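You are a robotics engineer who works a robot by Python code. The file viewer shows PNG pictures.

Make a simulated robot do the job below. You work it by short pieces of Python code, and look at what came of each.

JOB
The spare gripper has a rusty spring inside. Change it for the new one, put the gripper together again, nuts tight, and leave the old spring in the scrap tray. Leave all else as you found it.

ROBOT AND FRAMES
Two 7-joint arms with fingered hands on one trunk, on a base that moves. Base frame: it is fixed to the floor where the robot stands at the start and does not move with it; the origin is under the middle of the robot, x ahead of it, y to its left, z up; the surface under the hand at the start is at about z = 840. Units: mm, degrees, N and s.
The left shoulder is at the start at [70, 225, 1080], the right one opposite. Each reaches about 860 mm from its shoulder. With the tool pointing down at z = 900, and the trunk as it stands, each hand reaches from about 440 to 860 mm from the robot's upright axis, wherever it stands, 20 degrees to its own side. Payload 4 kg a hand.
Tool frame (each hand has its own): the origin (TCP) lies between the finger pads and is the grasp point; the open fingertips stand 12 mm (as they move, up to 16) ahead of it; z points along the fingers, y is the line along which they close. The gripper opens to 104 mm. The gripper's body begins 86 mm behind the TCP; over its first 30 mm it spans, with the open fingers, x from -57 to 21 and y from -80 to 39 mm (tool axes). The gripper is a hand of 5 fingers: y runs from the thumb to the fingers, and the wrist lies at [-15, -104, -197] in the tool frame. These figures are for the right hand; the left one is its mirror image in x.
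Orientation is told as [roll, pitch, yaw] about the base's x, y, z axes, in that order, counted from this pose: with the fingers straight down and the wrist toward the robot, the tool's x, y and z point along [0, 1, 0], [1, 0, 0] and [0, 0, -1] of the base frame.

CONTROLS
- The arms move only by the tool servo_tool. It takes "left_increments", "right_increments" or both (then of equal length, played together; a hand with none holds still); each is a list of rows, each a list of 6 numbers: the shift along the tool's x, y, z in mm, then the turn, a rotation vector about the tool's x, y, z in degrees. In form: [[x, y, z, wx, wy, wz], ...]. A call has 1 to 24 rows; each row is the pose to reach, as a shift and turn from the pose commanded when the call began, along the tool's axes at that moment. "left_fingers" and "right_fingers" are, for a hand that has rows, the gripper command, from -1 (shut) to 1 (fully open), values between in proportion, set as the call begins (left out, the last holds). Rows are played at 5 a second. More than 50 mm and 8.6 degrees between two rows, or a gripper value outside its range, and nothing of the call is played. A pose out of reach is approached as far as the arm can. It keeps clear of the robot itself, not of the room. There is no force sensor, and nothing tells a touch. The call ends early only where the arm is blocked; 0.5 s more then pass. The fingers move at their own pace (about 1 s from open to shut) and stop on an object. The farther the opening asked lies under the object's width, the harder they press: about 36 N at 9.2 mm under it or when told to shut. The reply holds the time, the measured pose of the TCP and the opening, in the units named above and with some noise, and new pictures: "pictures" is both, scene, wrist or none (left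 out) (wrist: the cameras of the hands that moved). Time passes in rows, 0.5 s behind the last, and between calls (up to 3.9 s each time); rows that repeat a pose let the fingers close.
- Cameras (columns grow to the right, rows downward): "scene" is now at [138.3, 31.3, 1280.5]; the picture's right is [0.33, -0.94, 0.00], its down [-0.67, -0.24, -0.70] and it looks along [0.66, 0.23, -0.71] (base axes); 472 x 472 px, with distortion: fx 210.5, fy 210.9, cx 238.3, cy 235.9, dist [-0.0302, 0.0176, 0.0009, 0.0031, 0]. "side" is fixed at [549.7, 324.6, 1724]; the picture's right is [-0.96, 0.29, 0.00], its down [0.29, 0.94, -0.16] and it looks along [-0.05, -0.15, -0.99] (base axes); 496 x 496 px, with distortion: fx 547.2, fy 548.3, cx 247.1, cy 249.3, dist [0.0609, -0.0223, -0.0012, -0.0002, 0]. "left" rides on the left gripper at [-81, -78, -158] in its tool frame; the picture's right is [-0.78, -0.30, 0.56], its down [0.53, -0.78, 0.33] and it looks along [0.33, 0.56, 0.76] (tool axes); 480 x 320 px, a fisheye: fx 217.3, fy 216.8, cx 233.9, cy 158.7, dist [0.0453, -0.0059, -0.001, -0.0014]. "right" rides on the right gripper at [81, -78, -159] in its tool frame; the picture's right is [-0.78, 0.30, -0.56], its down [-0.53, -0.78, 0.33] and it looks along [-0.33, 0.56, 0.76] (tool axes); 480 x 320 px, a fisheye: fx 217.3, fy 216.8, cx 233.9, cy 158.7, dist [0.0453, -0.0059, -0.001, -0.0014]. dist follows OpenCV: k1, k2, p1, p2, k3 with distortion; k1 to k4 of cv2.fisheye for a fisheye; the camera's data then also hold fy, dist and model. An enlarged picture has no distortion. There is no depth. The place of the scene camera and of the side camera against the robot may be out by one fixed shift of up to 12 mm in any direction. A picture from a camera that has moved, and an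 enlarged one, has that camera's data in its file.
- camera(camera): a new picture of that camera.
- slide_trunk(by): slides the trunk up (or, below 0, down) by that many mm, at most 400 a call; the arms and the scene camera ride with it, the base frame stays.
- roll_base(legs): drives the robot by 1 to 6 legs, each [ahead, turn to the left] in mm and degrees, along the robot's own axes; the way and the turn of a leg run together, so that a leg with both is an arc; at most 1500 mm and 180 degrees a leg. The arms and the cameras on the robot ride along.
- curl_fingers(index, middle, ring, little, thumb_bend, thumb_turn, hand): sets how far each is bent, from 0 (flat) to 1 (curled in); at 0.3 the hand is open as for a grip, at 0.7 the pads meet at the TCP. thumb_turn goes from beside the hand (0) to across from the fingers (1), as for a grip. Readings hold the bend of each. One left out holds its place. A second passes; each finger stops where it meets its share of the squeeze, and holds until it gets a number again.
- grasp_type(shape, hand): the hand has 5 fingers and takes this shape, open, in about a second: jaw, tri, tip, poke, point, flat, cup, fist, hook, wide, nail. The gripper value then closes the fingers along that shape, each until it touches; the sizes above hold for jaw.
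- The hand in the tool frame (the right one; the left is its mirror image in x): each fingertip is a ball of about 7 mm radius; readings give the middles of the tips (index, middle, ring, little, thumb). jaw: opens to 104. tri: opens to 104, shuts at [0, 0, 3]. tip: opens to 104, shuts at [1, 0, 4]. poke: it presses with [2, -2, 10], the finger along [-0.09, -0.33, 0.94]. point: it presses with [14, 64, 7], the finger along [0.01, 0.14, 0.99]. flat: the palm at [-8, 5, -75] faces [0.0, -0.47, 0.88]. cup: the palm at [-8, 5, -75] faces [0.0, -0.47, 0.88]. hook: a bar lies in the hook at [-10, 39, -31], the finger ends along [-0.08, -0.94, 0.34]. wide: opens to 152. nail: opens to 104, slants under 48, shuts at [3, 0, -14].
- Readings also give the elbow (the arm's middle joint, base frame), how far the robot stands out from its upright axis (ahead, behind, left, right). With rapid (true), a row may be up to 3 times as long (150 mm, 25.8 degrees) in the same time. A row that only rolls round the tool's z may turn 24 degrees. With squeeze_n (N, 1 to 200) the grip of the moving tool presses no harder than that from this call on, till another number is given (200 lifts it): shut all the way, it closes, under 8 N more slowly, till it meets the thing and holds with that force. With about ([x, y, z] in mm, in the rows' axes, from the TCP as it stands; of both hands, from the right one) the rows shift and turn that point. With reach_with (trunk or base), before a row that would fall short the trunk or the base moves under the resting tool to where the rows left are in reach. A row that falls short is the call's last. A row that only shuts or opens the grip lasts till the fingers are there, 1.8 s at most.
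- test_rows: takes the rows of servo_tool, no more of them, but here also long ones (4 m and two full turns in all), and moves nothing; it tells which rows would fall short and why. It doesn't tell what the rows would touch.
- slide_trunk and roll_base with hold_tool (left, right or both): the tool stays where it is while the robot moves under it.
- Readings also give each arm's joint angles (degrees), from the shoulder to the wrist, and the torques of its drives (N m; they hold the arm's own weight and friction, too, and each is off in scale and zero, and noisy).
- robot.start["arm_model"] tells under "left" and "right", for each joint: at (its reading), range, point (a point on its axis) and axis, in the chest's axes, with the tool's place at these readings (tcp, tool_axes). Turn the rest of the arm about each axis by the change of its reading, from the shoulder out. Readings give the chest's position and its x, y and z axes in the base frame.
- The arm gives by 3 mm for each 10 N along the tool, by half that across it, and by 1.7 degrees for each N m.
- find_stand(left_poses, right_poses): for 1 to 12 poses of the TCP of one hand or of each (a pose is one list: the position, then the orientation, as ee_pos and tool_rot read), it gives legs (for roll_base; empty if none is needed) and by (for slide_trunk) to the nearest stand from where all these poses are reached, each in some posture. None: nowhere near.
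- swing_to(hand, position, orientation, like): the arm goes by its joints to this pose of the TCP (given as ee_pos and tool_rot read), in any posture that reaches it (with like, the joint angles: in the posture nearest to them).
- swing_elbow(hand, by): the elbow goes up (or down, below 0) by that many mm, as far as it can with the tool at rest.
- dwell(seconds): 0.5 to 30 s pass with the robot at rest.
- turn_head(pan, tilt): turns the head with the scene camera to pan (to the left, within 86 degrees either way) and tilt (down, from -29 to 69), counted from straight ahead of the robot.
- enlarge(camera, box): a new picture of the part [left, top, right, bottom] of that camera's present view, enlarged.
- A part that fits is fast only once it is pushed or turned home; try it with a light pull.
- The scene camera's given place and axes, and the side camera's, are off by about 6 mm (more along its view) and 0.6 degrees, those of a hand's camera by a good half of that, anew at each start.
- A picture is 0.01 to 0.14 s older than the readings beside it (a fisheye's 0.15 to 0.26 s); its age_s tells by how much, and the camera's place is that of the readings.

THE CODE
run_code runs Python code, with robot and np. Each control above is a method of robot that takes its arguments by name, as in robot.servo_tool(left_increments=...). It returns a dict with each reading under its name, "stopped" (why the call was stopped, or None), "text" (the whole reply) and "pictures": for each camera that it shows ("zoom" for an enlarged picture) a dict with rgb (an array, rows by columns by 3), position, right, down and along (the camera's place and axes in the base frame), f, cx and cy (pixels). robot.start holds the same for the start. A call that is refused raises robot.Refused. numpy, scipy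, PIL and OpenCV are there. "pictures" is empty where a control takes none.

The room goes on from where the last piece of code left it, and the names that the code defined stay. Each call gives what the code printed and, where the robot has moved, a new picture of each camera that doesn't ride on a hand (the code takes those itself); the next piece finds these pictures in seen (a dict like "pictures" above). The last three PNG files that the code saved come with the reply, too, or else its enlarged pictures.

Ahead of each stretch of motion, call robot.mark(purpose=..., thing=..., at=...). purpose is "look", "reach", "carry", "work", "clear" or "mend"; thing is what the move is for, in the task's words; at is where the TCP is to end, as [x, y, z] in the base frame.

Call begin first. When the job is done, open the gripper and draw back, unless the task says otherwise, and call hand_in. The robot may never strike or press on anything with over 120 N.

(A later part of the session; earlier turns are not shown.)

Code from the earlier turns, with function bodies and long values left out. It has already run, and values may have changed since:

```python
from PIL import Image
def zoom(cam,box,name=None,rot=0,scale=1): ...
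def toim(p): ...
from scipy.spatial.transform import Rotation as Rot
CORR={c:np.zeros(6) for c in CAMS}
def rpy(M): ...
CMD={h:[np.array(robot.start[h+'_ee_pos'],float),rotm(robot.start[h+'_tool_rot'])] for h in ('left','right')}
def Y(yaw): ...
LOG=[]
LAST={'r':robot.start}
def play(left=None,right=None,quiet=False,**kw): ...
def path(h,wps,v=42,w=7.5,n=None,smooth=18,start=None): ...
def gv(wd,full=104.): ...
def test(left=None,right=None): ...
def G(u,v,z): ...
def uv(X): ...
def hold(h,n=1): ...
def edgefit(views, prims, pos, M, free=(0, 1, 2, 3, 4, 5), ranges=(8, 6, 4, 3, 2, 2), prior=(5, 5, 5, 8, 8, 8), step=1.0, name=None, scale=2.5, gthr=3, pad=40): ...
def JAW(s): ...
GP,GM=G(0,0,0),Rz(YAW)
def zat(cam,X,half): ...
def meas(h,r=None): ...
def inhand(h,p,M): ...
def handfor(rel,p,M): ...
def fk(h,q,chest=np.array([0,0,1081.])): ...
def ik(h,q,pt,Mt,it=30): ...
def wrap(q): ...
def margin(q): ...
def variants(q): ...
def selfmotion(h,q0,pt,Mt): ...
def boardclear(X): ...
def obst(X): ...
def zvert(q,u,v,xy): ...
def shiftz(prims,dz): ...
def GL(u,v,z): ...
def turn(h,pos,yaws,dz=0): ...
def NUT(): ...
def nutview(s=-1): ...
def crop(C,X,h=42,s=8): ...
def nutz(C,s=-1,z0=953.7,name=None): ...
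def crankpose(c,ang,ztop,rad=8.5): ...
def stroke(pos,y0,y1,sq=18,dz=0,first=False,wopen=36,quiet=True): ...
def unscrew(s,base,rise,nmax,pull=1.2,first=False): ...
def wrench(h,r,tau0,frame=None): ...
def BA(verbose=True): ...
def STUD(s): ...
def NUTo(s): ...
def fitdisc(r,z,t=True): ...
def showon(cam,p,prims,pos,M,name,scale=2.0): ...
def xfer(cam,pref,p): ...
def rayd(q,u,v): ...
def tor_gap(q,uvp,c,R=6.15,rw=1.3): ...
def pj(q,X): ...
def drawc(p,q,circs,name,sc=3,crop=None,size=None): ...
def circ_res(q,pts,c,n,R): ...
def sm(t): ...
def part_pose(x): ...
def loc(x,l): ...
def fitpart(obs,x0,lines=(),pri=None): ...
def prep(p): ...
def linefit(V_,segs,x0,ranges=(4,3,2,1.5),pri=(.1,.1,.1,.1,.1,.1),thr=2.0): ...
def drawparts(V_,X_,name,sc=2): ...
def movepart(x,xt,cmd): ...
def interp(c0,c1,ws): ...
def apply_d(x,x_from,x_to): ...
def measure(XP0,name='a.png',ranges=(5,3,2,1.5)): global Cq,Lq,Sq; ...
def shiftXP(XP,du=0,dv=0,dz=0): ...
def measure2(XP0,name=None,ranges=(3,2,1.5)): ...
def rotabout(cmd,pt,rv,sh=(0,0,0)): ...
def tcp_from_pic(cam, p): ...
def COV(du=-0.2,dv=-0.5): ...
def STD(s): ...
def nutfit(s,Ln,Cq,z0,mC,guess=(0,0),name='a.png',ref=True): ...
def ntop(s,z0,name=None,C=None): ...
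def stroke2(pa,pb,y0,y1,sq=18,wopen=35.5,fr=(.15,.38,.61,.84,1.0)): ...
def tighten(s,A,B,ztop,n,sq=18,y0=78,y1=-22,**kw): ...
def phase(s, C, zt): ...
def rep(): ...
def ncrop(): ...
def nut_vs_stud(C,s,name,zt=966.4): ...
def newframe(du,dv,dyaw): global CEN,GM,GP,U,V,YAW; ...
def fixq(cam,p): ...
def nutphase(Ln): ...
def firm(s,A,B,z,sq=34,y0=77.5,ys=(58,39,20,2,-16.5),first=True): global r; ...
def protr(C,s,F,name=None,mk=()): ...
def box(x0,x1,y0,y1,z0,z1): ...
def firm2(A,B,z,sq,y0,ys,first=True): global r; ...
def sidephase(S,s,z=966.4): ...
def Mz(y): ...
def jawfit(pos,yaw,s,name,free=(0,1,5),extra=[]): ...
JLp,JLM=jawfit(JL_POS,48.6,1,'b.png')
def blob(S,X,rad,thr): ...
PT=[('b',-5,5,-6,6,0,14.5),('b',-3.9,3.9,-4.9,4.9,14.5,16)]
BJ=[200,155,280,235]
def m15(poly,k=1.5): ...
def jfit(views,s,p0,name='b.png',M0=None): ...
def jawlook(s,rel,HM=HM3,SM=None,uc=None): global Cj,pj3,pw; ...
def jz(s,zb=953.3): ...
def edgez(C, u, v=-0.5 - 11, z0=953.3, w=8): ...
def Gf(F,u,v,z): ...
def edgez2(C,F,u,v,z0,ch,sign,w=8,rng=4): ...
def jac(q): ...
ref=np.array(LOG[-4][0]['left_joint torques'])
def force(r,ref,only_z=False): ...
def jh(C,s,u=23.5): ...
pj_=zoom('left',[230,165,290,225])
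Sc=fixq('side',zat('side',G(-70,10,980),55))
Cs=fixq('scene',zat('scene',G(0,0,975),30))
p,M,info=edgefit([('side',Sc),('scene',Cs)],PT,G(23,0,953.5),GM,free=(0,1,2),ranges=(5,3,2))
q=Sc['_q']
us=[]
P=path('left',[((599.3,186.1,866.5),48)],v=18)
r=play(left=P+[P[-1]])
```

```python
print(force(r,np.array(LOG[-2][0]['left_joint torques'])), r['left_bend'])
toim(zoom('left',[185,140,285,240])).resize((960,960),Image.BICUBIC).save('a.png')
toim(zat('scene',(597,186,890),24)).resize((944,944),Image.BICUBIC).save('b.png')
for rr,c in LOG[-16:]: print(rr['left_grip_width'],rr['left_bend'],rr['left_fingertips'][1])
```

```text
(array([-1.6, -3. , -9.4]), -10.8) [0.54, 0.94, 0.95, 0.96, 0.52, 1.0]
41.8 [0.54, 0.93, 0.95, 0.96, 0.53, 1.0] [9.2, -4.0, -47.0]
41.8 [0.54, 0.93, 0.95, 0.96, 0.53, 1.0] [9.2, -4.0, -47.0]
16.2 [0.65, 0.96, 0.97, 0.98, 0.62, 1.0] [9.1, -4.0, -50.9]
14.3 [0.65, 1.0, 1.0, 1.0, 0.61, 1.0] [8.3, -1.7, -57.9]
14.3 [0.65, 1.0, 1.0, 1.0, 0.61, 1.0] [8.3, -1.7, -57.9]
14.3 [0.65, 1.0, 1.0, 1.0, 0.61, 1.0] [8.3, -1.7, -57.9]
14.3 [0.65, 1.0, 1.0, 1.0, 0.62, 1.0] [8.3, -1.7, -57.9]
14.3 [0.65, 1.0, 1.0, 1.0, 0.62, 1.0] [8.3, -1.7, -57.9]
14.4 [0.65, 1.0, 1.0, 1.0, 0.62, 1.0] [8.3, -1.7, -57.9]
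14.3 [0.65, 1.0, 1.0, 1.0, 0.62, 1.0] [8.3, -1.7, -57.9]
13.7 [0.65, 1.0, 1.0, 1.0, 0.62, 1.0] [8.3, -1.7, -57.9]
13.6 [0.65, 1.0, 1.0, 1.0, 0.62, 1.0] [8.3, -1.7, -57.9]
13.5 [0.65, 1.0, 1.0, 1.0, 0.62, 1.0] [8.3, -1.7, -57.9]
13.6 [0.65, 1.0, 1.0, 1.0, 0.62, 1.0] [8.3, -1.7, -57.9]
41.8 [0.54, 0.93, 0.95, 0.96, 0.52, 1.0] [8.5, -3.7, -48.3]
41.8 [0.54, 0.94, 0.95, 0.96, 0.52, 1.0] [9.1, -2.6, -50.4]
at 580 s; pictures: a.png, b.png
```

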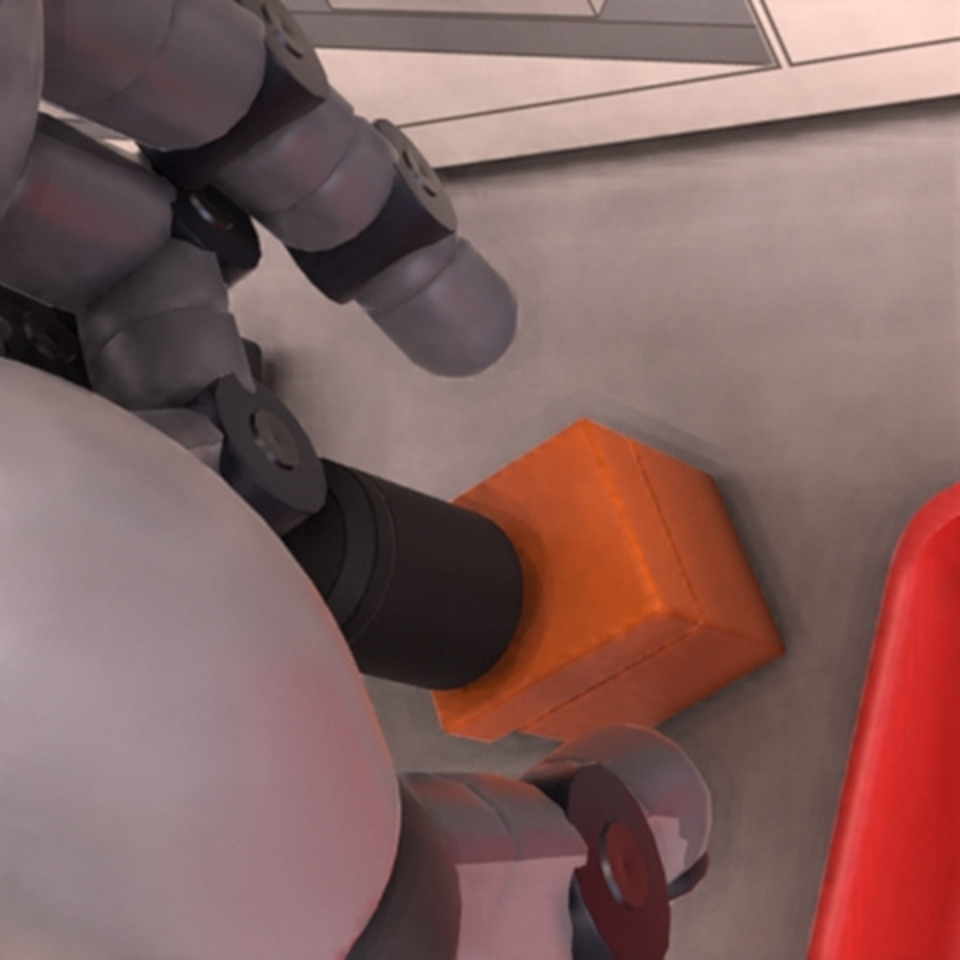

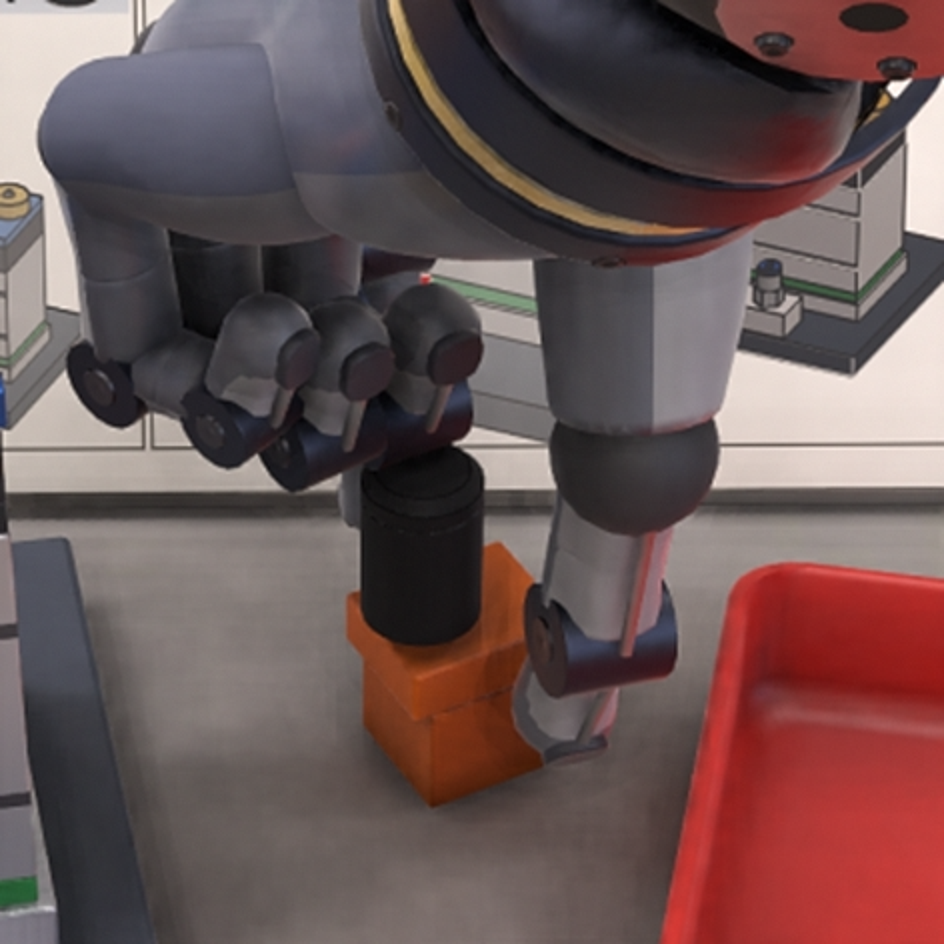

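```python
robot.mark(purpose="mend",thing="left jaw (middle finger rests on its black tip)",at=[599.0,186.3,874])
r=play(left=[(np.array([599.3,186.6,871.0]),Y(48)),(np.array([599.2,186.5,874.0]),Y(48)),(np.array([599.2,186.5,874.2]),Y(48))],squeeze_n=22)
r=robot.curl_fingers(hand='left',middle=1.0,ring=1.0,little=1.0,index=0.57,thumb_bend=0.55); LAST['r']=r; rep(); print(r['left_bend'],r['left_fingertips'],r.get('left_shape'))
pa=zoom('left',BJ); toim(pa).resize((960,960),Image.BICUBIC).save('a.png')
Ca_=fixq('scene',zat('scene',(597,186,880),20)); toim(Ca_).resize((944,944),Image.BICUBIC).save('b.png')
```

```text
t=581.4 left pos [598.6 187.5 874.6] rot [0.0, -0.2, 47.8] dpos [-0.6  1.   0.4] drot [ 0.1 -0.1 -0.2] w 42.1 stopped None
   tips [[0.0, 26.8, 4.5], [8.7, -3.6, -46.8], [25.2, -6.8, -54.2], [37.7, -8.1, -62.0], [-0.7, -28.1, 2.9]] q [111.0, 27.5, -120.4, 95.7, 72.2, -83.3, 116.4] tau [16.53, -0.79, 6.17, -2.19, -0.67, -0.23, 0.03]
t 582.3 pos [598.6, 187.4, 874.4] rot [0.0, -0.2, 47.8] w 38.2 [-6.0, 25.5, 4.1] [-0.5, -28.0, 3.5] tau [17.21, -0.43, 6.55, -1.99, -0.64, -0.29, 0.01] None
[0.56, 1.0, 1.0, 1.0, 0.54, 1.0] [[-6.0, 25.5, 4.1], [10.0, -7.0, -58.0], [25.2, -9.0, -63.2], [36.4, -9.0, -67.0], [-0.5, -28.0, 3.5]] fingers
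at 582 s; pictures: scene, side, a.png, b.png
```

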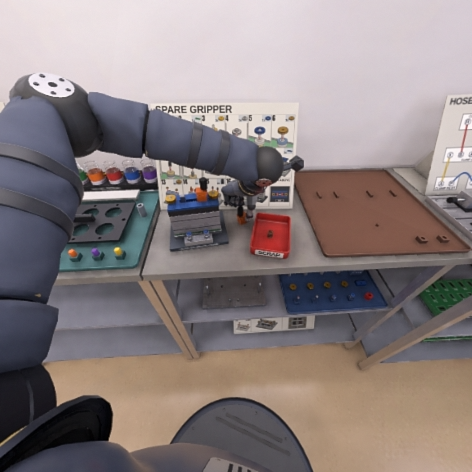

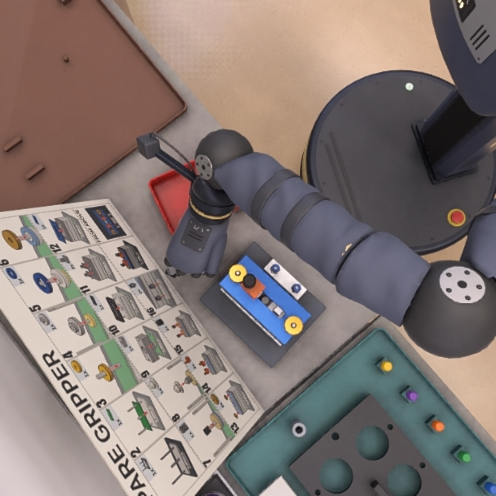

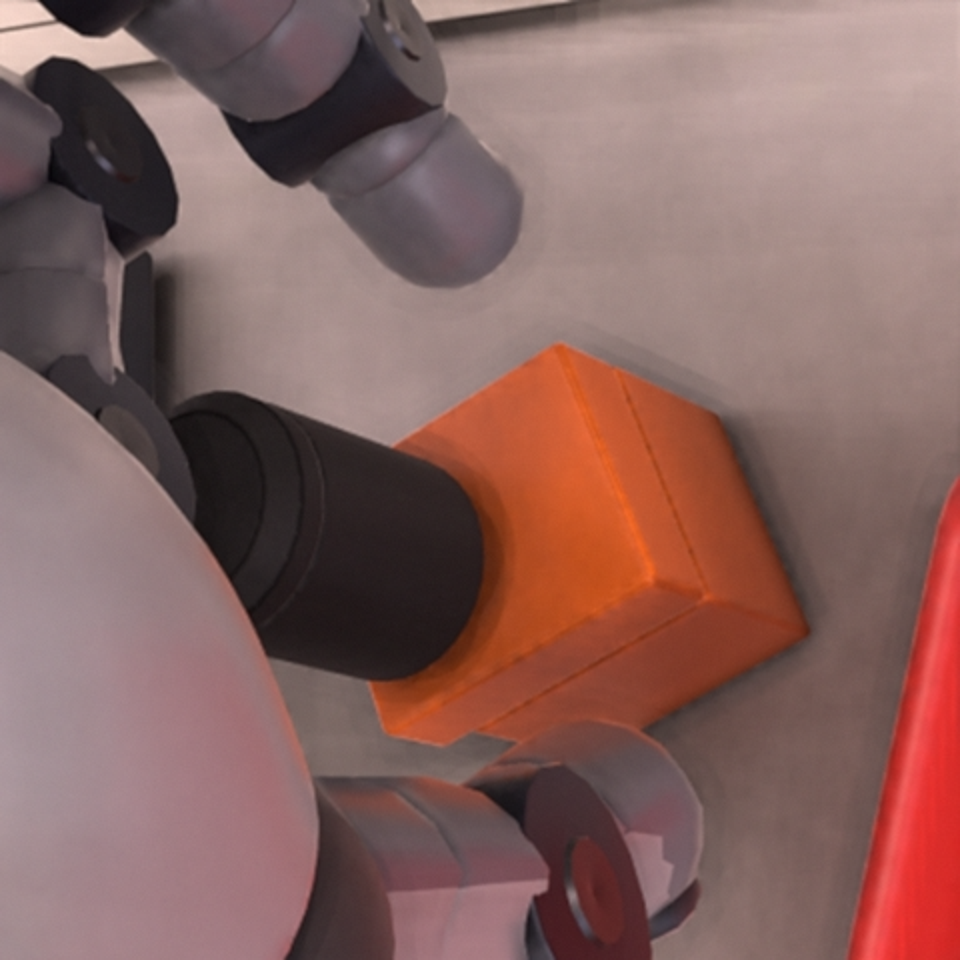

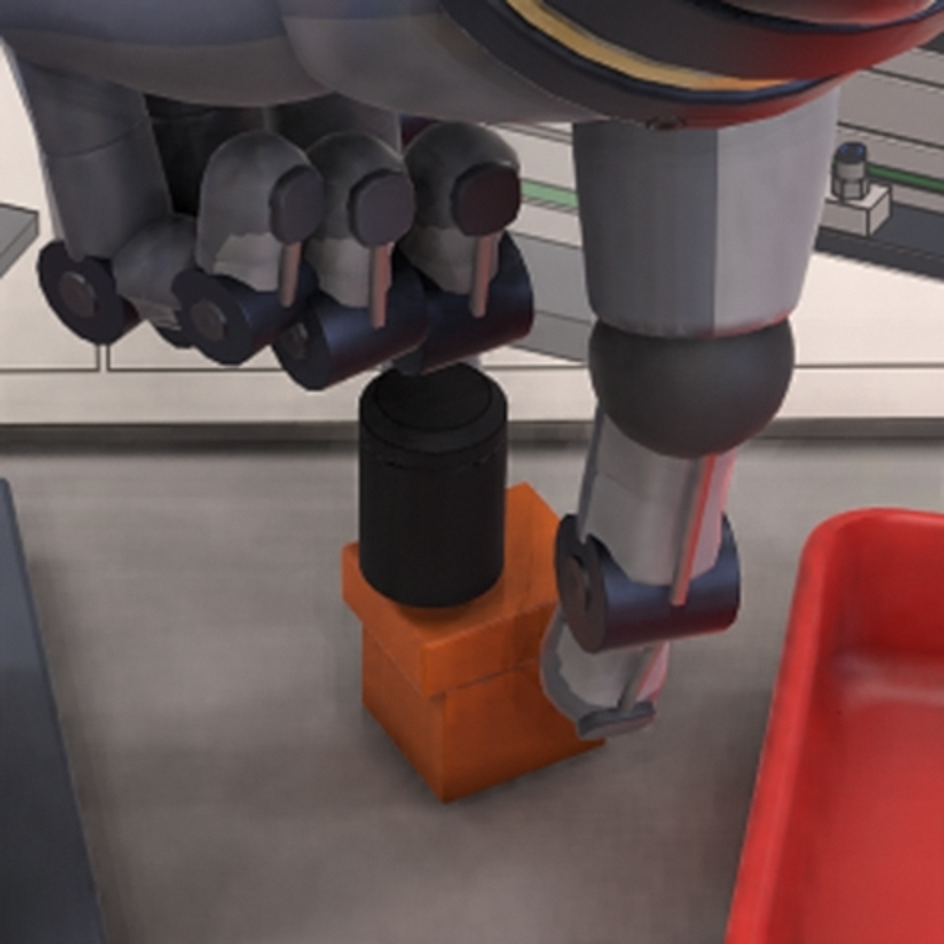

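```python
for i in range(0,9): 
    rr,c=LOG[i]; print(i,rr['left_ee_pos'],rr['left_tool_rot'],rr['left_grip_width'],rr['left_bend'],rr['left_fingertips'][0],rr['left_fingertips'][1],rr['left_fingertips'][4])
HM4=[m15([(0,170),(50,170),(105,230),(100,270),(135,320),(160,385),(240,385),(300,355),(350,380),(360,480),(0,480)],3)]
p,M,info=edgefit([('left',pa,HM4)],JAW(1),(599,185.5,840),Mz(47.8),free=(0,1,2,5),ranges=(20,12,8,5,3),name='a.png',scale=1.5)
print(p.round(2),Rot.from_matrix(M).as_euler('xyz',degrees=True).round(2),info,inhand('left',p,M)[0].round(1))
W=Image.new('RGB',(1440,960))
for i,n in enumerate(['L4','L5','L6','C4','C6','L6b']): W.paste(toim(globals()[n]).resize((480,480)),((i%3)*480,(i//3)*480))
W.save('b.png')
```

```text
0 [498.3, 309.4, 1051.5] [-0.1, 0.1, 27.1] 48.3 [0.52, 0.52, 0.95, 0.96, 0.5, 1.0] [-9.2, 31.1, 4.4] [8.9, 31.1, 3.2] [-0.5, -31.3, 2.8]
1 [497.4, 312.0, 977.4] [-0.1, 0.1, 27.1] 36.1 [0.56, 0.56, 0.95, 0.96, 0.56, 1.0] [-9.7, 26.5, 4.7] [9.1, 26.2, 4.6] [-0.2, -25.2, 3.6]
2 [497.6, 311.7, 977.8] [0.0, 0.1, 27.1] 14.3 [0.62, 0.64, 0.98, 0.99, 0.64, 1.0] [-6.6, 16.9, 5.5] [9.6, 16.4, 4.1] [0.0, -14.9, 3.2]
3 [497.9, 311.3, 1008.0] [0.1, 0.1, 27.3] 9.5 [0.7, 0.62, 1.0, 1.0, 0.65, 1.0] [-10.1, 7.7, 2.6] [7.0, 17.2, 4.3] [-1.9, -12.2, 1.4]
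4 [497.4, 311.6, 1120.3] [0.1, 0.1, 27.2] 10.9 [0.7, 0.64, 1.0, 1.0, 0.66, 1.0] [-8.8, 9.7, 3.7] [9.4, 15.1, 4.0] [-3.3, -12.1, 3.1]
5 [597.3, 182.2, 873.5] [-2.7, -3.4, 26.9] 12.8 [0.69, 0.62, 1.0, 1.0, 0.65, 1.0] [-8.8, 9.7, 3.7] [8.2, 17.4, 4.1] [-0.9, -14.0, 2.7]
6 [598.4, 183.1, 866.4] [-2.7, -3.4, 26.9] 12.8 [0.69, 0.62, 1.0, 1.0, 0.65, 1.0] [-8.8, 9.7, 3.7] [7.9, 15.2, 4.1] [-0.9, -14.0, 2.7]
7 [598.3, 183.1, 866.5] [-2.7, -3.4, 26.9] 45.9 [0.53, 0.52, 0.96, 0.97, 0.52, 1.0] [-8.7, 28.9, 2.9] [7.2, 29.5, 3.8] [0.3, -29.7, 3.3]
8 [470.7, 258.7, 1101.2] [0.0, 0.0, 9.9] 46.2 [0.53, 0.52, 0.95, 0.97, 0.52, 1.0] [-9.1, 29.2, 2.7] [7.2, 29.5, 3.8] [0.3, -29.7, 3.3]
[596.86 188.42 838.95] [ 0.    0.   48.22] n=379 med=0.56 [ 2.  -0.5 35.4]
at 582 s; pictures: a.png, b.png
```

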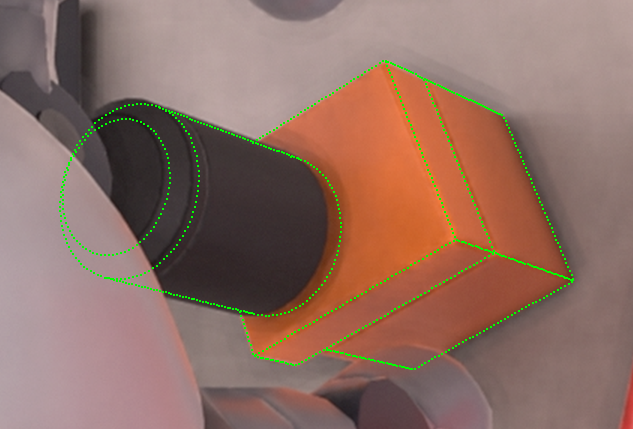

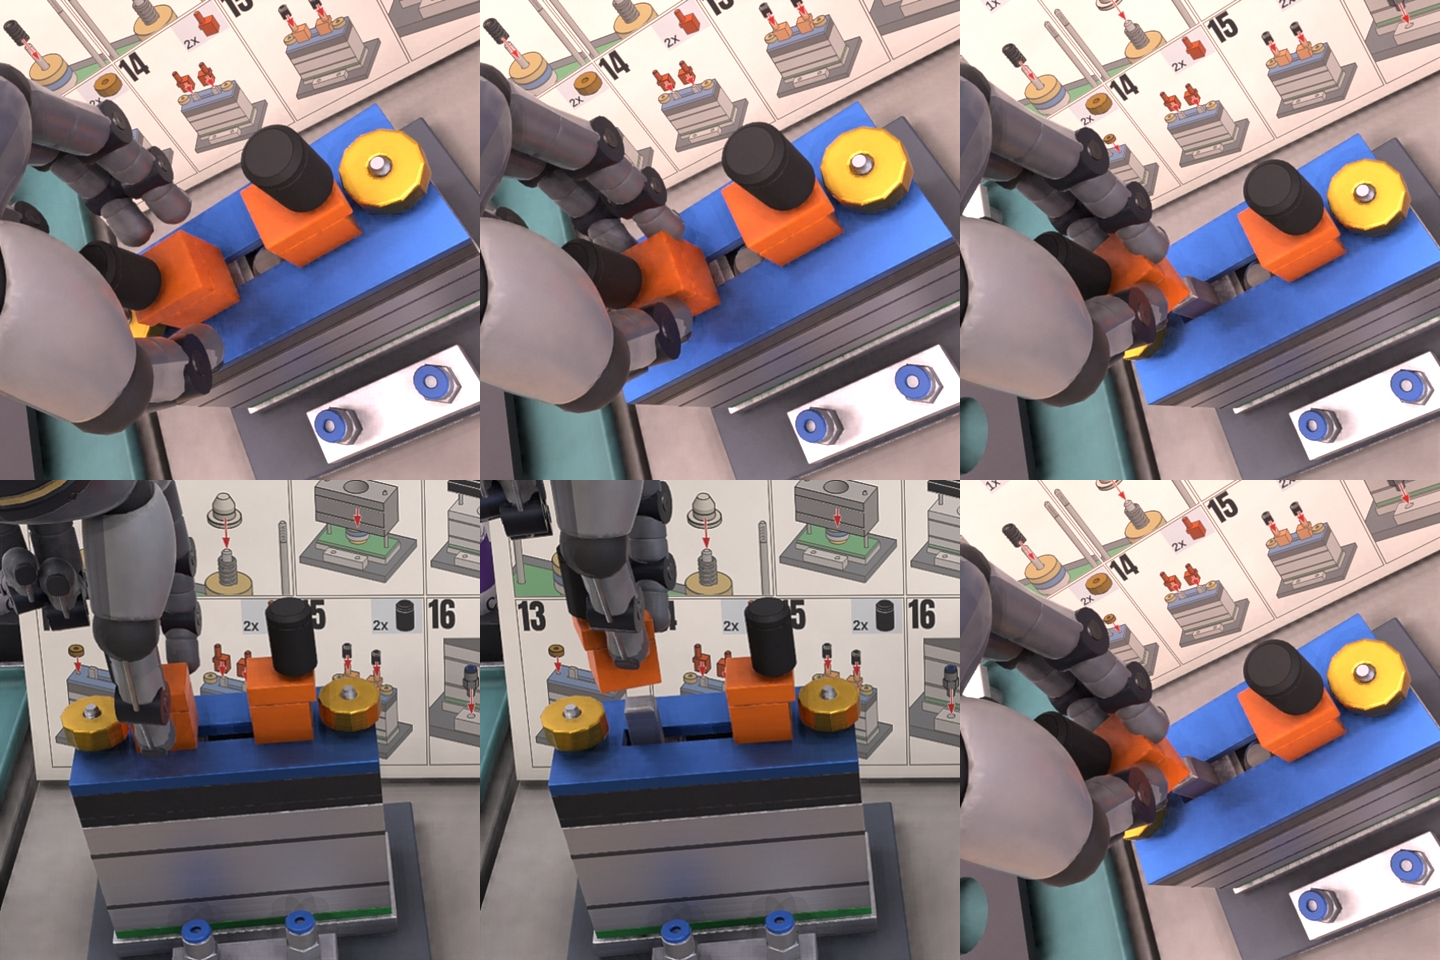

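```python
PL=path('left',[((599,186.5,965),48),((572,198,1055),43),((480,290,1098),28),((390,425,1115),10)],v=44,w=7.5)
PR=path('right',[((515,-70,1060),21),((582,152,1005),43),((596,183,960),47.5),((597.5,186.5,922),48)],v=45,w=7.5)
print(len(PL),len(PR))
PR2=hold('right',1)+PR+[PR[-1]]
for i in range(len(PR2)):
    a_=PL[min(i,len(PL)-1)]; b_=PR2[i]
    cl=a_[0]+a_[1]@np.array([-81,-78,-158]); cr=b_[0]+b_[1]@np.array([81,-78,-159])
    print(a_[0].round(0),rpy(a_[1])[2].round(0),b_[0].round(0),rpy(b_[1])[2].round(0),'tcp gap',np.linalg.norm(a_[0]-b_[0]).round(0),'cam gap',np.linalg.norm(cl-cr).round(0))
print(test(left=PL,right=PR2))
print(CORR)
print([ (rr['time_s'],rr['right_ee_pos'],rr['right_tool_rot'][2],rr['right_elbow']) for rr,c in LOG if rr['right_ee_pos'][1]>100][::6])
```

```text
13 15
[599. 186. 885.] 48.0 [ 450. -340. 1085.] 0.0 tcp gap 583.0 cam gap 455.0
[599. 186. 919.] 48.0 [ 452. -328. 1085.] 1.0 tcp gap 561.0 cam gap 432.0
[599. 186. 963.] 48.0 [ 460. -294. 1084.] 3.0 tcp gap 514.0 cam gap 390.0
[ 593.  189. 1007.] 47.0 [ 470. -248. 1081.] 7.0 tcp gap 459.0 cam gap 340.0
[ 577.  196. 1048.] 44.0 [ 481. -202. 1076.] 10.0 tcp gap 410.0 cam gap 289.0
[ 548.  217. 1073.] 39.0 [ 493. -156. 1071.] 14.0 tcp gap 377.0 cam gap 245.0
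[ 518.  247. 1086.] 34.0 [ 504. -111. 1066.] 17.0 tcp gap 358.0 cam gap 215.0
[ 489.  279. 1096.] 30.0 [ 516.  -66. 1059.] 21.0 tcp gap 348.0 cam gap 198.0
[ 462.  313. 1103.] 25.0 [ 529.  -20. 1053.] 25.0 tcp gap 344.0 cam gap 194.0
[ 436.  349. 1109.] 20.0 [ 541.   25. 1046.] 30.0 tcp gap 347.0 cam gap 205.0
[ 412.  386. 1113.] 15.0 [ 554.   69. 1036.] 34.0 tcp gap 356.0 cam gap 227.0
[ 395.  415. 1115.] 11.0 [ 568.  113. 1023.] 38.0 tcp gap 360.0 cam gap 246.0
[ 390.  425. 1115.] 10.0 [ 582.  153. 1004.] 43.0 tcp gap 351.0 cam gap 250.0
[ 390.  425. 1115.] 10.0 [595. 181. 969.] 47.0 tcp gap 351.0 cam gap 262.0
[ 390.  425. 1115.] 10.0 [597. 186. 934.] 48.0 tcp gap 365.0 cam gap 282.0
[ 390.  425. 1115.] 10.0 [598. 186. 922.] 48.0 tcp gap 370.0 cam gap 290.0
[ 390.  425. 1115.] 10.0 [598. 186. 922.] 48.0 tcp gap 370.0 cam gap 290.0
17 every row is in reach
every row is in reach
left fingertips at the last pose, as now bent (base frame): [[415.0, 423.0, 1111.0], [381.0, 434.0, 1173.0], [376.0, 448.0, 1178.0], [374.0, 459.0, 1182.0], [362.0, 420.0, 1112.0]]
right fingertips at the last pose, as now bent (base frame): [[613.0, 205.0, 918.0], [601.0, 178.0, 970.0], [611.0, 165.0, 977.0], [618.0, 157.0, 984.0], [580.0, 169.0, 919.0]]
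{'side': array([-1.01279282,  6.05667309,  2.48530114, -0.28028617,  0.06281091,
       -0.38992889]), 'scene': array([-6.47668023,  0.39635402, 15.74620997, -0.45964177,  0.00725284,
       -0.2880852 ]), 'left': array([-0.97717453, -1.19061475, -5.39143591, -0.25771153, -0.2155128 ,
       -0.11635105]), 'right': array([ 2.1629431 , -2.17317284,  1.1498487 , -0.18996824, -0.01579574,
       -0.25023666])}
[(260.9, [509.3, 149.6, 1039.0], 40.0, [388.2, -227.2, 1174.7]), (276.8, [508.5, 292.1, 960.7], 50.0, [367.7, -94.9, 1142.3]), (305.3, [511.2, 291.7, 940.8], 50.2, [373.8, -99.1, 1134.5])]
at 582 s; pictures: scene, side
```

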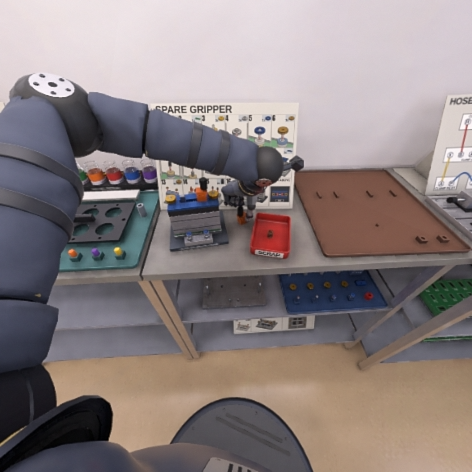

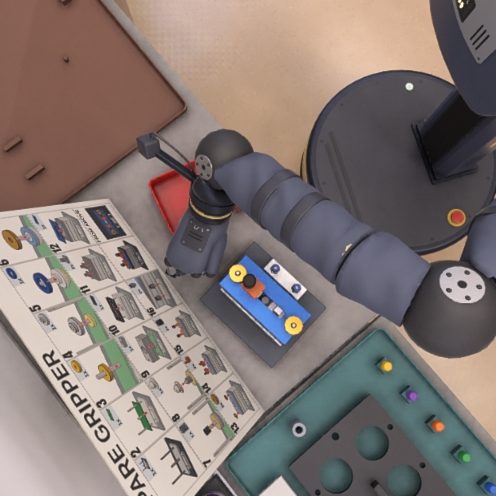

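```python
PL=path('left',[((599,186.5,965),48),((572,198,1055),43),((480,300,1098),28),((375,525,1120),10)],v=45,w=7.5)
PR2=hold('right',2)+PR+[PR[-1]]
t=test(left=PL,right=PR2); assert 'every row is in reach' in t
robot.mark(purpose="reach",thing="left jaw (with the right hand; the left hand draws back)",at=[597.5,186.5,866])
r=play(left=PL,right=PR2,right_fingers=gv(41))
pr_=zoom('right',[178,165,238,225]); toim(pr_).save('a.png')
toim(zoom('right',[118,90,338,310])).save('b.png')
toim(zat('side',G(-100,10,960),70)).save('c.png')
```

```text
18 every row is in reach
t=586.8 left pos [ 376.9  526.5 1120. ] rot [0.2, 0.0, 9.9] dpos [1.9 1.5 0. ] drot [ 0.2  0.  -0.1] w 38.2 stopped None
   tips [[-6.0, 25.5, 4.1], [10.0, -7.0, -58.0], [25.2, -9.0, -63.2], [36.4, -9.0, -67.0], [-0.5, -28.0, 3.5]] q [149.0, 93.1, -98.9, 103.1, 85.8, -104.5, 16.7] tau [4.37, -12.23, 5.45, -0.62, -0.14, 0.75, 0.02]
t=586.8 right pos [596.  187.3 921.5] rot [0.1, -0.2, 48.1] dpos [-1.5  0.8 -0.5] drot [ 0.2 -0.1  0.1] w 40.8 stopped None
   tips [[0.0, 26.8, 4.2], [-9.2, -4.7, -48.6], [-24.8, -6.9, -54.2], [-35.9, -8.3, -62.5], [-0.1, -27.6, 3.4]] q [95.6, -4.6, -91.3, 61.9, -97.6, 56.1, -157.6] tau [17.6, 1.35, 6.63, -3.03, -0.05, -0.52, 0.01]
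at 587 s; pictures: scene, side, a.png, b.png, c.png
```

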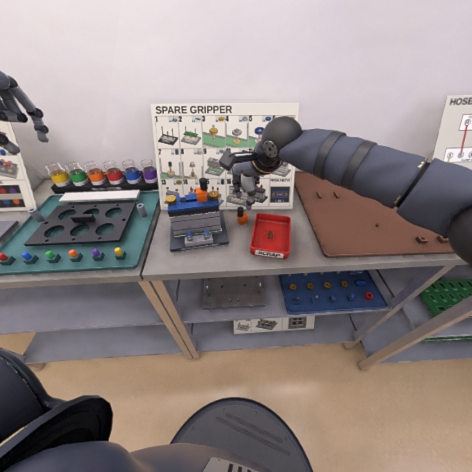

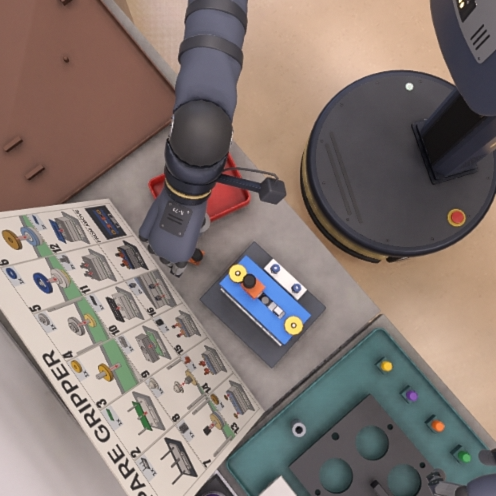

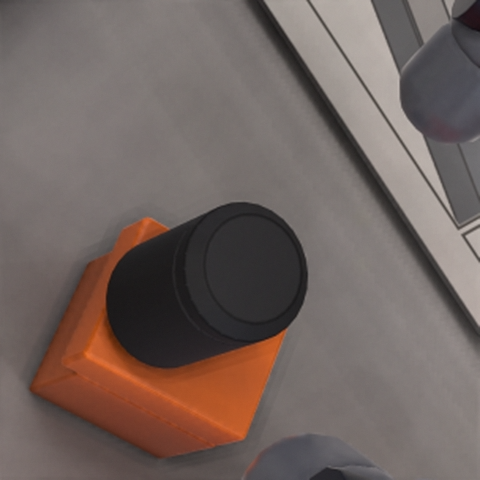

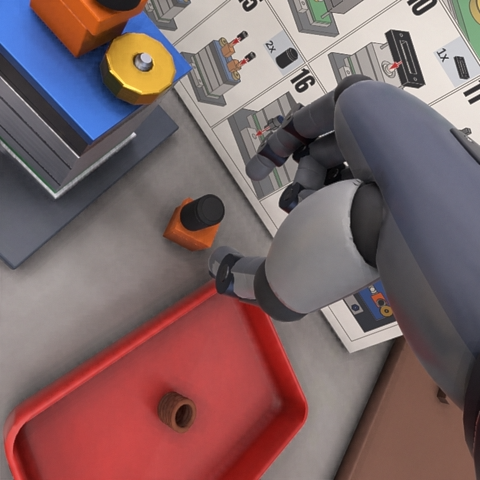

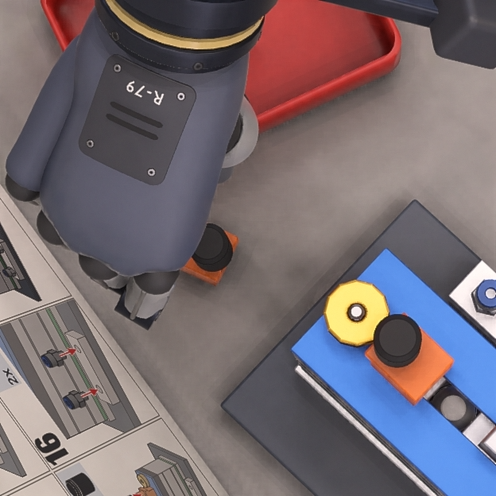

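```python
HMr=[m15([(240,480),(250,440),(310,425),(400,470),(400,480)],3)]
for fr in ((0,1,5),(0,1,2,5)):
    p,M,info=edgefit([('right',pr_,HMr)],JAW(1),JLp,Mz(47.8),free=fr,ranges=(20,12,8,5,3),name='a.png',scale=1.5)
    print(p.round(2),Rot.from_matrix(M).as_euler('xyz',degrees=True).round(2),info,inhand('right',p,M)[0].round(1))
c_=fixq('scene',zat('scene',JLp+[0,0,25],20))
p,M,info=edgefit([('scene',c_)],JAW(1),JLp,Mz(47.8),free=(0,1,5),ranges=(8,5,3,2),name='b.png',scale=1.5); print('scene',p.round(2),Rot.from_matrix(M).as_euler('xyz',degrees=True).round(2),info)
s_=fixq('side',zat('side',G(-100,10,960),70)); q=s_['_q']
def onz(px,z): d=rayd(q,*px); return q['position']+d*(z-q['position'][2])/d[2]
f0,f1=onz((0,196),841),onz((235,496),841); n_=np.cross(f1-f0,[0,0,1]); n_/=np.linalg.norm(n_); print(f0,f1,n_)
for px,z in (((150,330),955),((118,310),965),((82,272),1000),((40,232),1005),((8,190),1005)): print(px,round(float((onz(px,z)-f0)@n_),1))
```

```text
[598.95 186.7  841.13] [ 0.    0.   48.65] n=354 med=0.71 [-2.7  1.2 80.4]
[597.85 186.69 843.44] [ 0.    0.   49.46] n=360 med=0.62 [-1.9  0.5 78.1]
scene [596.7  186.08 841.13] [ 0.    0.   47.68] n=326 med=0.51
[679.08407625 134.35930659 841.        ] [612.96479357 296.47688711 841.        ] [ 0.92594984  0.37764652 -0.        ]
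(150, 330) -19.6
(118, 310) -14.9
(82, 272) -14.4
(40, 232) -11.6
(8, 190) -11.8
at 587 s; pictures: a.png, b.png
```

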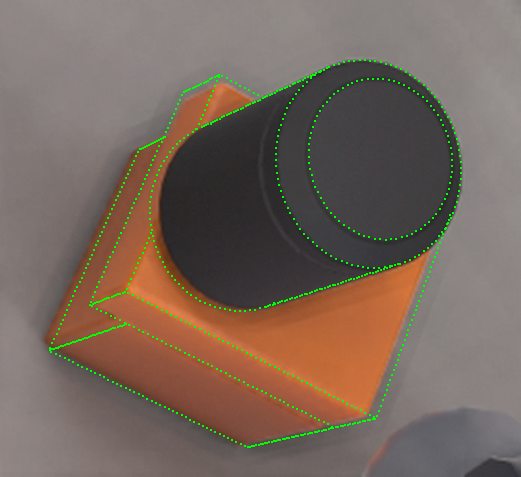

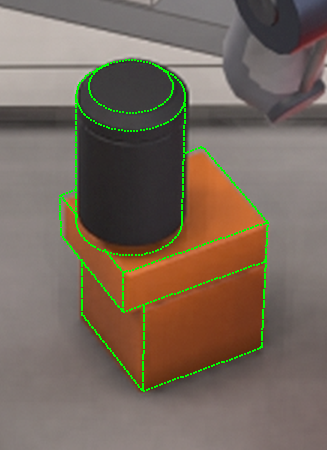

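```python
robot.mark(purpose="reach",thing="left jaw",at=[599.3,187.0,865.5])
refR=np.array(r['right_joint torques'])
P=path('right',[((599.3,187.0,865.3),48.4)],v=18)
r=play(right=P+[P[-1]])
e=np.array(r['right_ee_pos'])-CMD['right'][0]
if abs(e[2])<2.5 and np.hypot(*e[:2])<2.6:
    r=play(right=hold('right',2),right_fingers=-1,squeeze_n=22)
BJR=[188,155,268,235]
pr2=zoom('right',BJR); toim(pr2).save('a.png')
toim(zat('scene',(597,186,880),20)).save('b.png')
```

```text
t=588.3 right pos [598.3 187.6 864.2] rot [0.0, -0.1, 48.6] dpos [-1.   0.6 -1.1] drot [ 0.1 -0.1  0.2] w 40.8 stopped None
   tips [[0.0, 26.8, 4.2], [-9.2, -4.7, -48.6], [-24.8, -6.9, -54.2], [-35.9, -8.3, -62.5], [-0.1, -27.6, 3.4]] q [90.5, -4.9, -94.4, 61.2, -100.8, 51.3, -157.5] tau [17.92, 0.67, 6.31, -2.73, -0.13, -0.59, 0.06]
t=590.4 right pos [598.2 187.8 864.2] rot [0.0, -0.1, 48.6] dpos [-1.1  0.8 -1.1] drot [ 0.1 -0.1  0.2] w 15.3 stopped None
   tips [[1.1, 12.8, 3.7], [-8.6, -4.2, -54.7], [-25.4, -6.9, -63.0], [-36.5, -7.6, -68.3], [-0.1, -18.6, 3.1]] q [90.5, -4.9, -94.4, 61.3, -100.8, 51.3, -157.4] tau [18.15, 1.09, 6.47, -2.52, -0.08, -0.55, 0.06]
at 590 s; pictures: scene, side, a.png, b.png
```

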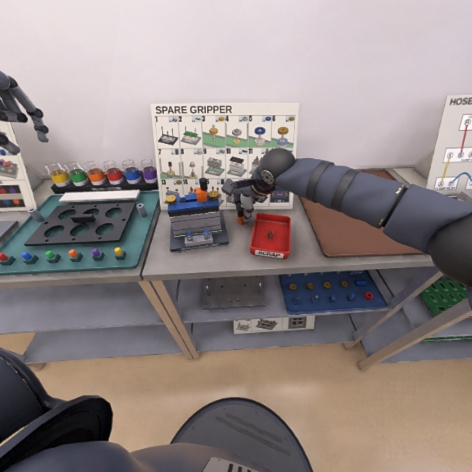

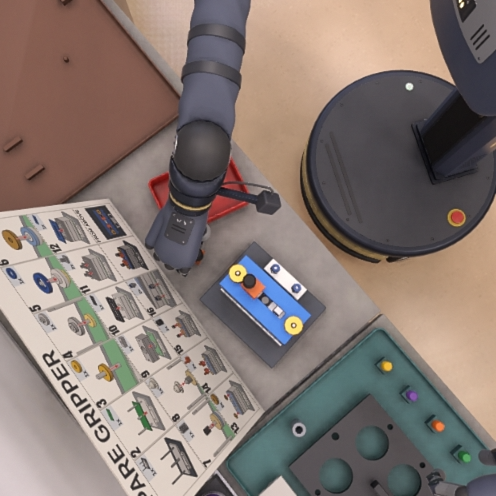

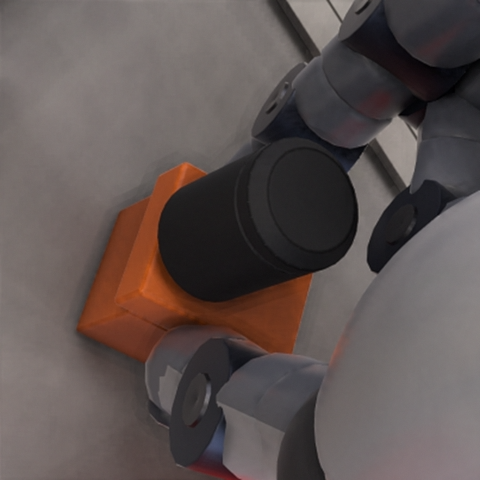

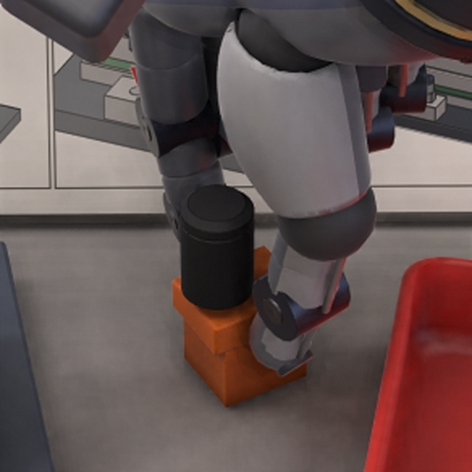

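```python
tg=G(23.1,-0.3+2.9,1001)+[0.8,0,0]; print(tg)
P=path('right',[((599,187,900),48.4),((595,191,990),46),((560,230,1052),40),((510,303,1048),31.5),(tg,30.5)],v=42,w=7.5)
for p,M in P: print(p.round(0),rpy(M).round(0),uv(p).round(0))
print(test(right=P+[(np.r_[tg[:2],970],Y(30.5))]))
```

```text
[ 504.47940565  312.67457152 1001.        ]
[599. 187. 876.] [ 0.  0. 48.] [-134.   21.  876.]
[599. 187. 909.] [ 0.  0. 48.] [-134.   21.  909.]
[598. 188. 952.] [ 0.  0. 47.] [-132.   20.  952.]
[594. 192. 996.] [ 0.  0. 46.] [-127.   19.  996.]
[ 580.  207. 1033.] [ 0.  0. 43.] [-106.   15. 1033.]
[ 555.  236. 1052.] [ 0.  0. 39.] [ -69.    8. 1052.]
[ 530.  272. 1051.] [ 0.  0. 35.] [ -26.    5. 1051.]
[ 508.  306. 1044.] [ 0.  0. 31.] [  15.    3. 1044.]
[ 505.  312. 1012.] [ 0.  0. 31.] [  22.    3. 1012.]
[ 504.  313. 1001.] [ 0.  0. 31.] [  23.    3. 1001.]
11 right hand would fall short: row 7, 8, 9, 10, 11 (row 7: the arm would meet the robot's body; short by 7.0 mm and 1.0 degrees; no clear posture reaches the last pose from here; it does with the tool turned by [13.0, 8.0, 0.0] degrees about the base axes; with reach_with the robot looks for a place from which the rows are in reach)
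right hand would fall short: row 7, 8, 9, 10, 11 (row 7: the arm would meet the robot's body; short by 7.0 mm and 1.0 degrees; no clear posture reaches the last pose from here; it does with the tool turned by [13.0, 8.0, 0.0] degrees about the base axes; with reach_with the robot looks for a place from which the rows are in reach)
right fingertips at the last pose, as now bent (base frame): [[514.0, 321.0, 966.0], [505.0, 303.0, 1025.0], [510.0, 288.0, 1033.0], [516.0, 279.0, 1038.0], [488.0, 304.0, 967.0]]
at 590 s; pictures: scene, side
```

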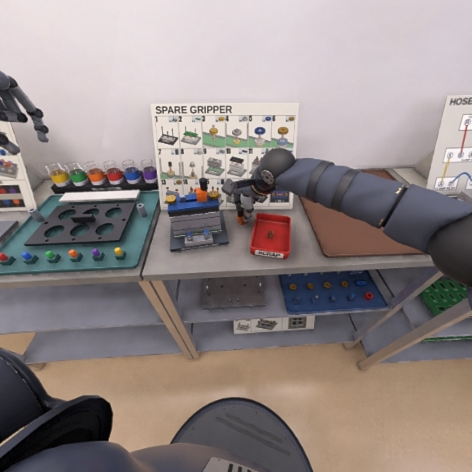

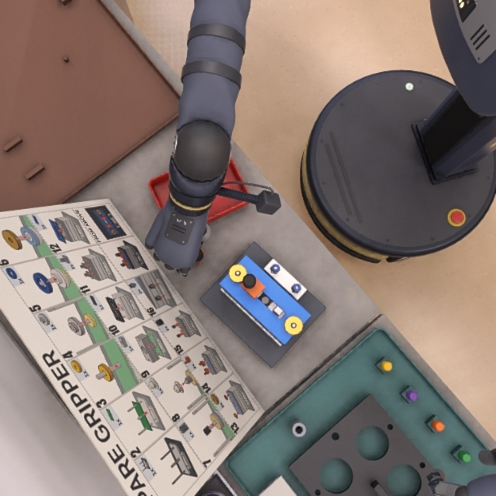

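```python
poses=[[599,187,864,0,0,48.4],[594,192,996,0,0,46],[555,236,1052,0,0,39],[508,306,1044,0,0,31],[504.5,312.7,1001,0,0,30.5],[504.5,312.7,968,0,0,30.5],[495,328,1001,0,0,26]]
fs=robot.find_stand(right_poses=poses); print(fs['text'])
fs=robot.find_stand(right_poses=poses[2:6]); print(fs['text'])
print(LAST['r']['text'])
toim(zoom('scene',[0,40,200,240])).resize((944,944),Image.BICUBIC).save('a.png')
toim(zoom('left',[0,0,480,320])).resize((960,960),Image.BICUBIC).save('b.png')
toim(robot.camera(camera='left')['pictures']['left']).resize((960,640),Image.BICUBIC).save('c.png')
```

```text
legs: [[0.0, 45.0], [106.1, 0.0], [0.0, -45.0]]
by: 0.0
legs: [[0.0, 45.0], [106.1, 0.0], [0.0, -45.0]]
by: 0.0
time_s: 590.4
left_ee_pos: [376.8, 526.6, 1119.9]
left_tool_rot: [0.2, 0.0, 9.9]
left_grip_width: 38.2
left_shape: fingers
left_bend: [0.56, 1.0, 1.0, 1.0, 0.54, 1.0]
left_fingertips: [[-6.0, 25.5, 4.1], [10.0, -7.0, -58.0], [25.2, -9.0, -63.2], [36.4, -9.0, -67.0], [-0.5, -28.0, 3.5]]
left_joint angles: [149.0, 93.1, -98.9, 103.1, 85.8, -104.5, 16.7]
left_joint torques: [4.75, -11.61, 5.61, -0.21, -0.18, 0.77, 0.0]
left_elbow: [74.5, 556.5, 1082.1]
right_ee_pos: [598.2, 187.8, 864.2]
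right_tool_rot: [0.0, -0.1, 48.6]
right_grip_width: 15.3
right_shape: tip
right_bend: [0.65, 0.98, 1.0, 1.0, 0.61, 1.0]
right_fingertips: [[1.1, 12.8, 3.7], [-8.6, -4.2, -54.7], [-25.4, -6.9, -63.0], [-36.5, -7.6, -68.3], [-0.1, -18.6, 3.1]]
right_joint angles: [90.5, -4.9, -94.4, 61.3, -100.8, 51.3, -157.4]
right_joint torques: [18.15, 1.09, 6.47, -2.52, -0.08, -0.55, 0.06]
right_elbow: [396.6, -178.9, 1078.6]
right joints allow a turn about the tool's z of: [60.0, 0.0]
trunk travel left (down, up): [-575.0, 365.0]
robot x, y, heading: [-4.2, -2.2, 0.4]
stands out: [660.0, 270.0, 612.0, 308.0]
chest position: [0.5, 0.8, 1079.5]
chest axes: [[1.0, 0.0, -0.0002], [0.0, 1.0, -0.0003], [0.0002, 0.0003, 1.0]]
head pan, tilt: [19.4, 45.5]
at 590 s; pictures: scene, side, a.png, b.png, c.png
```

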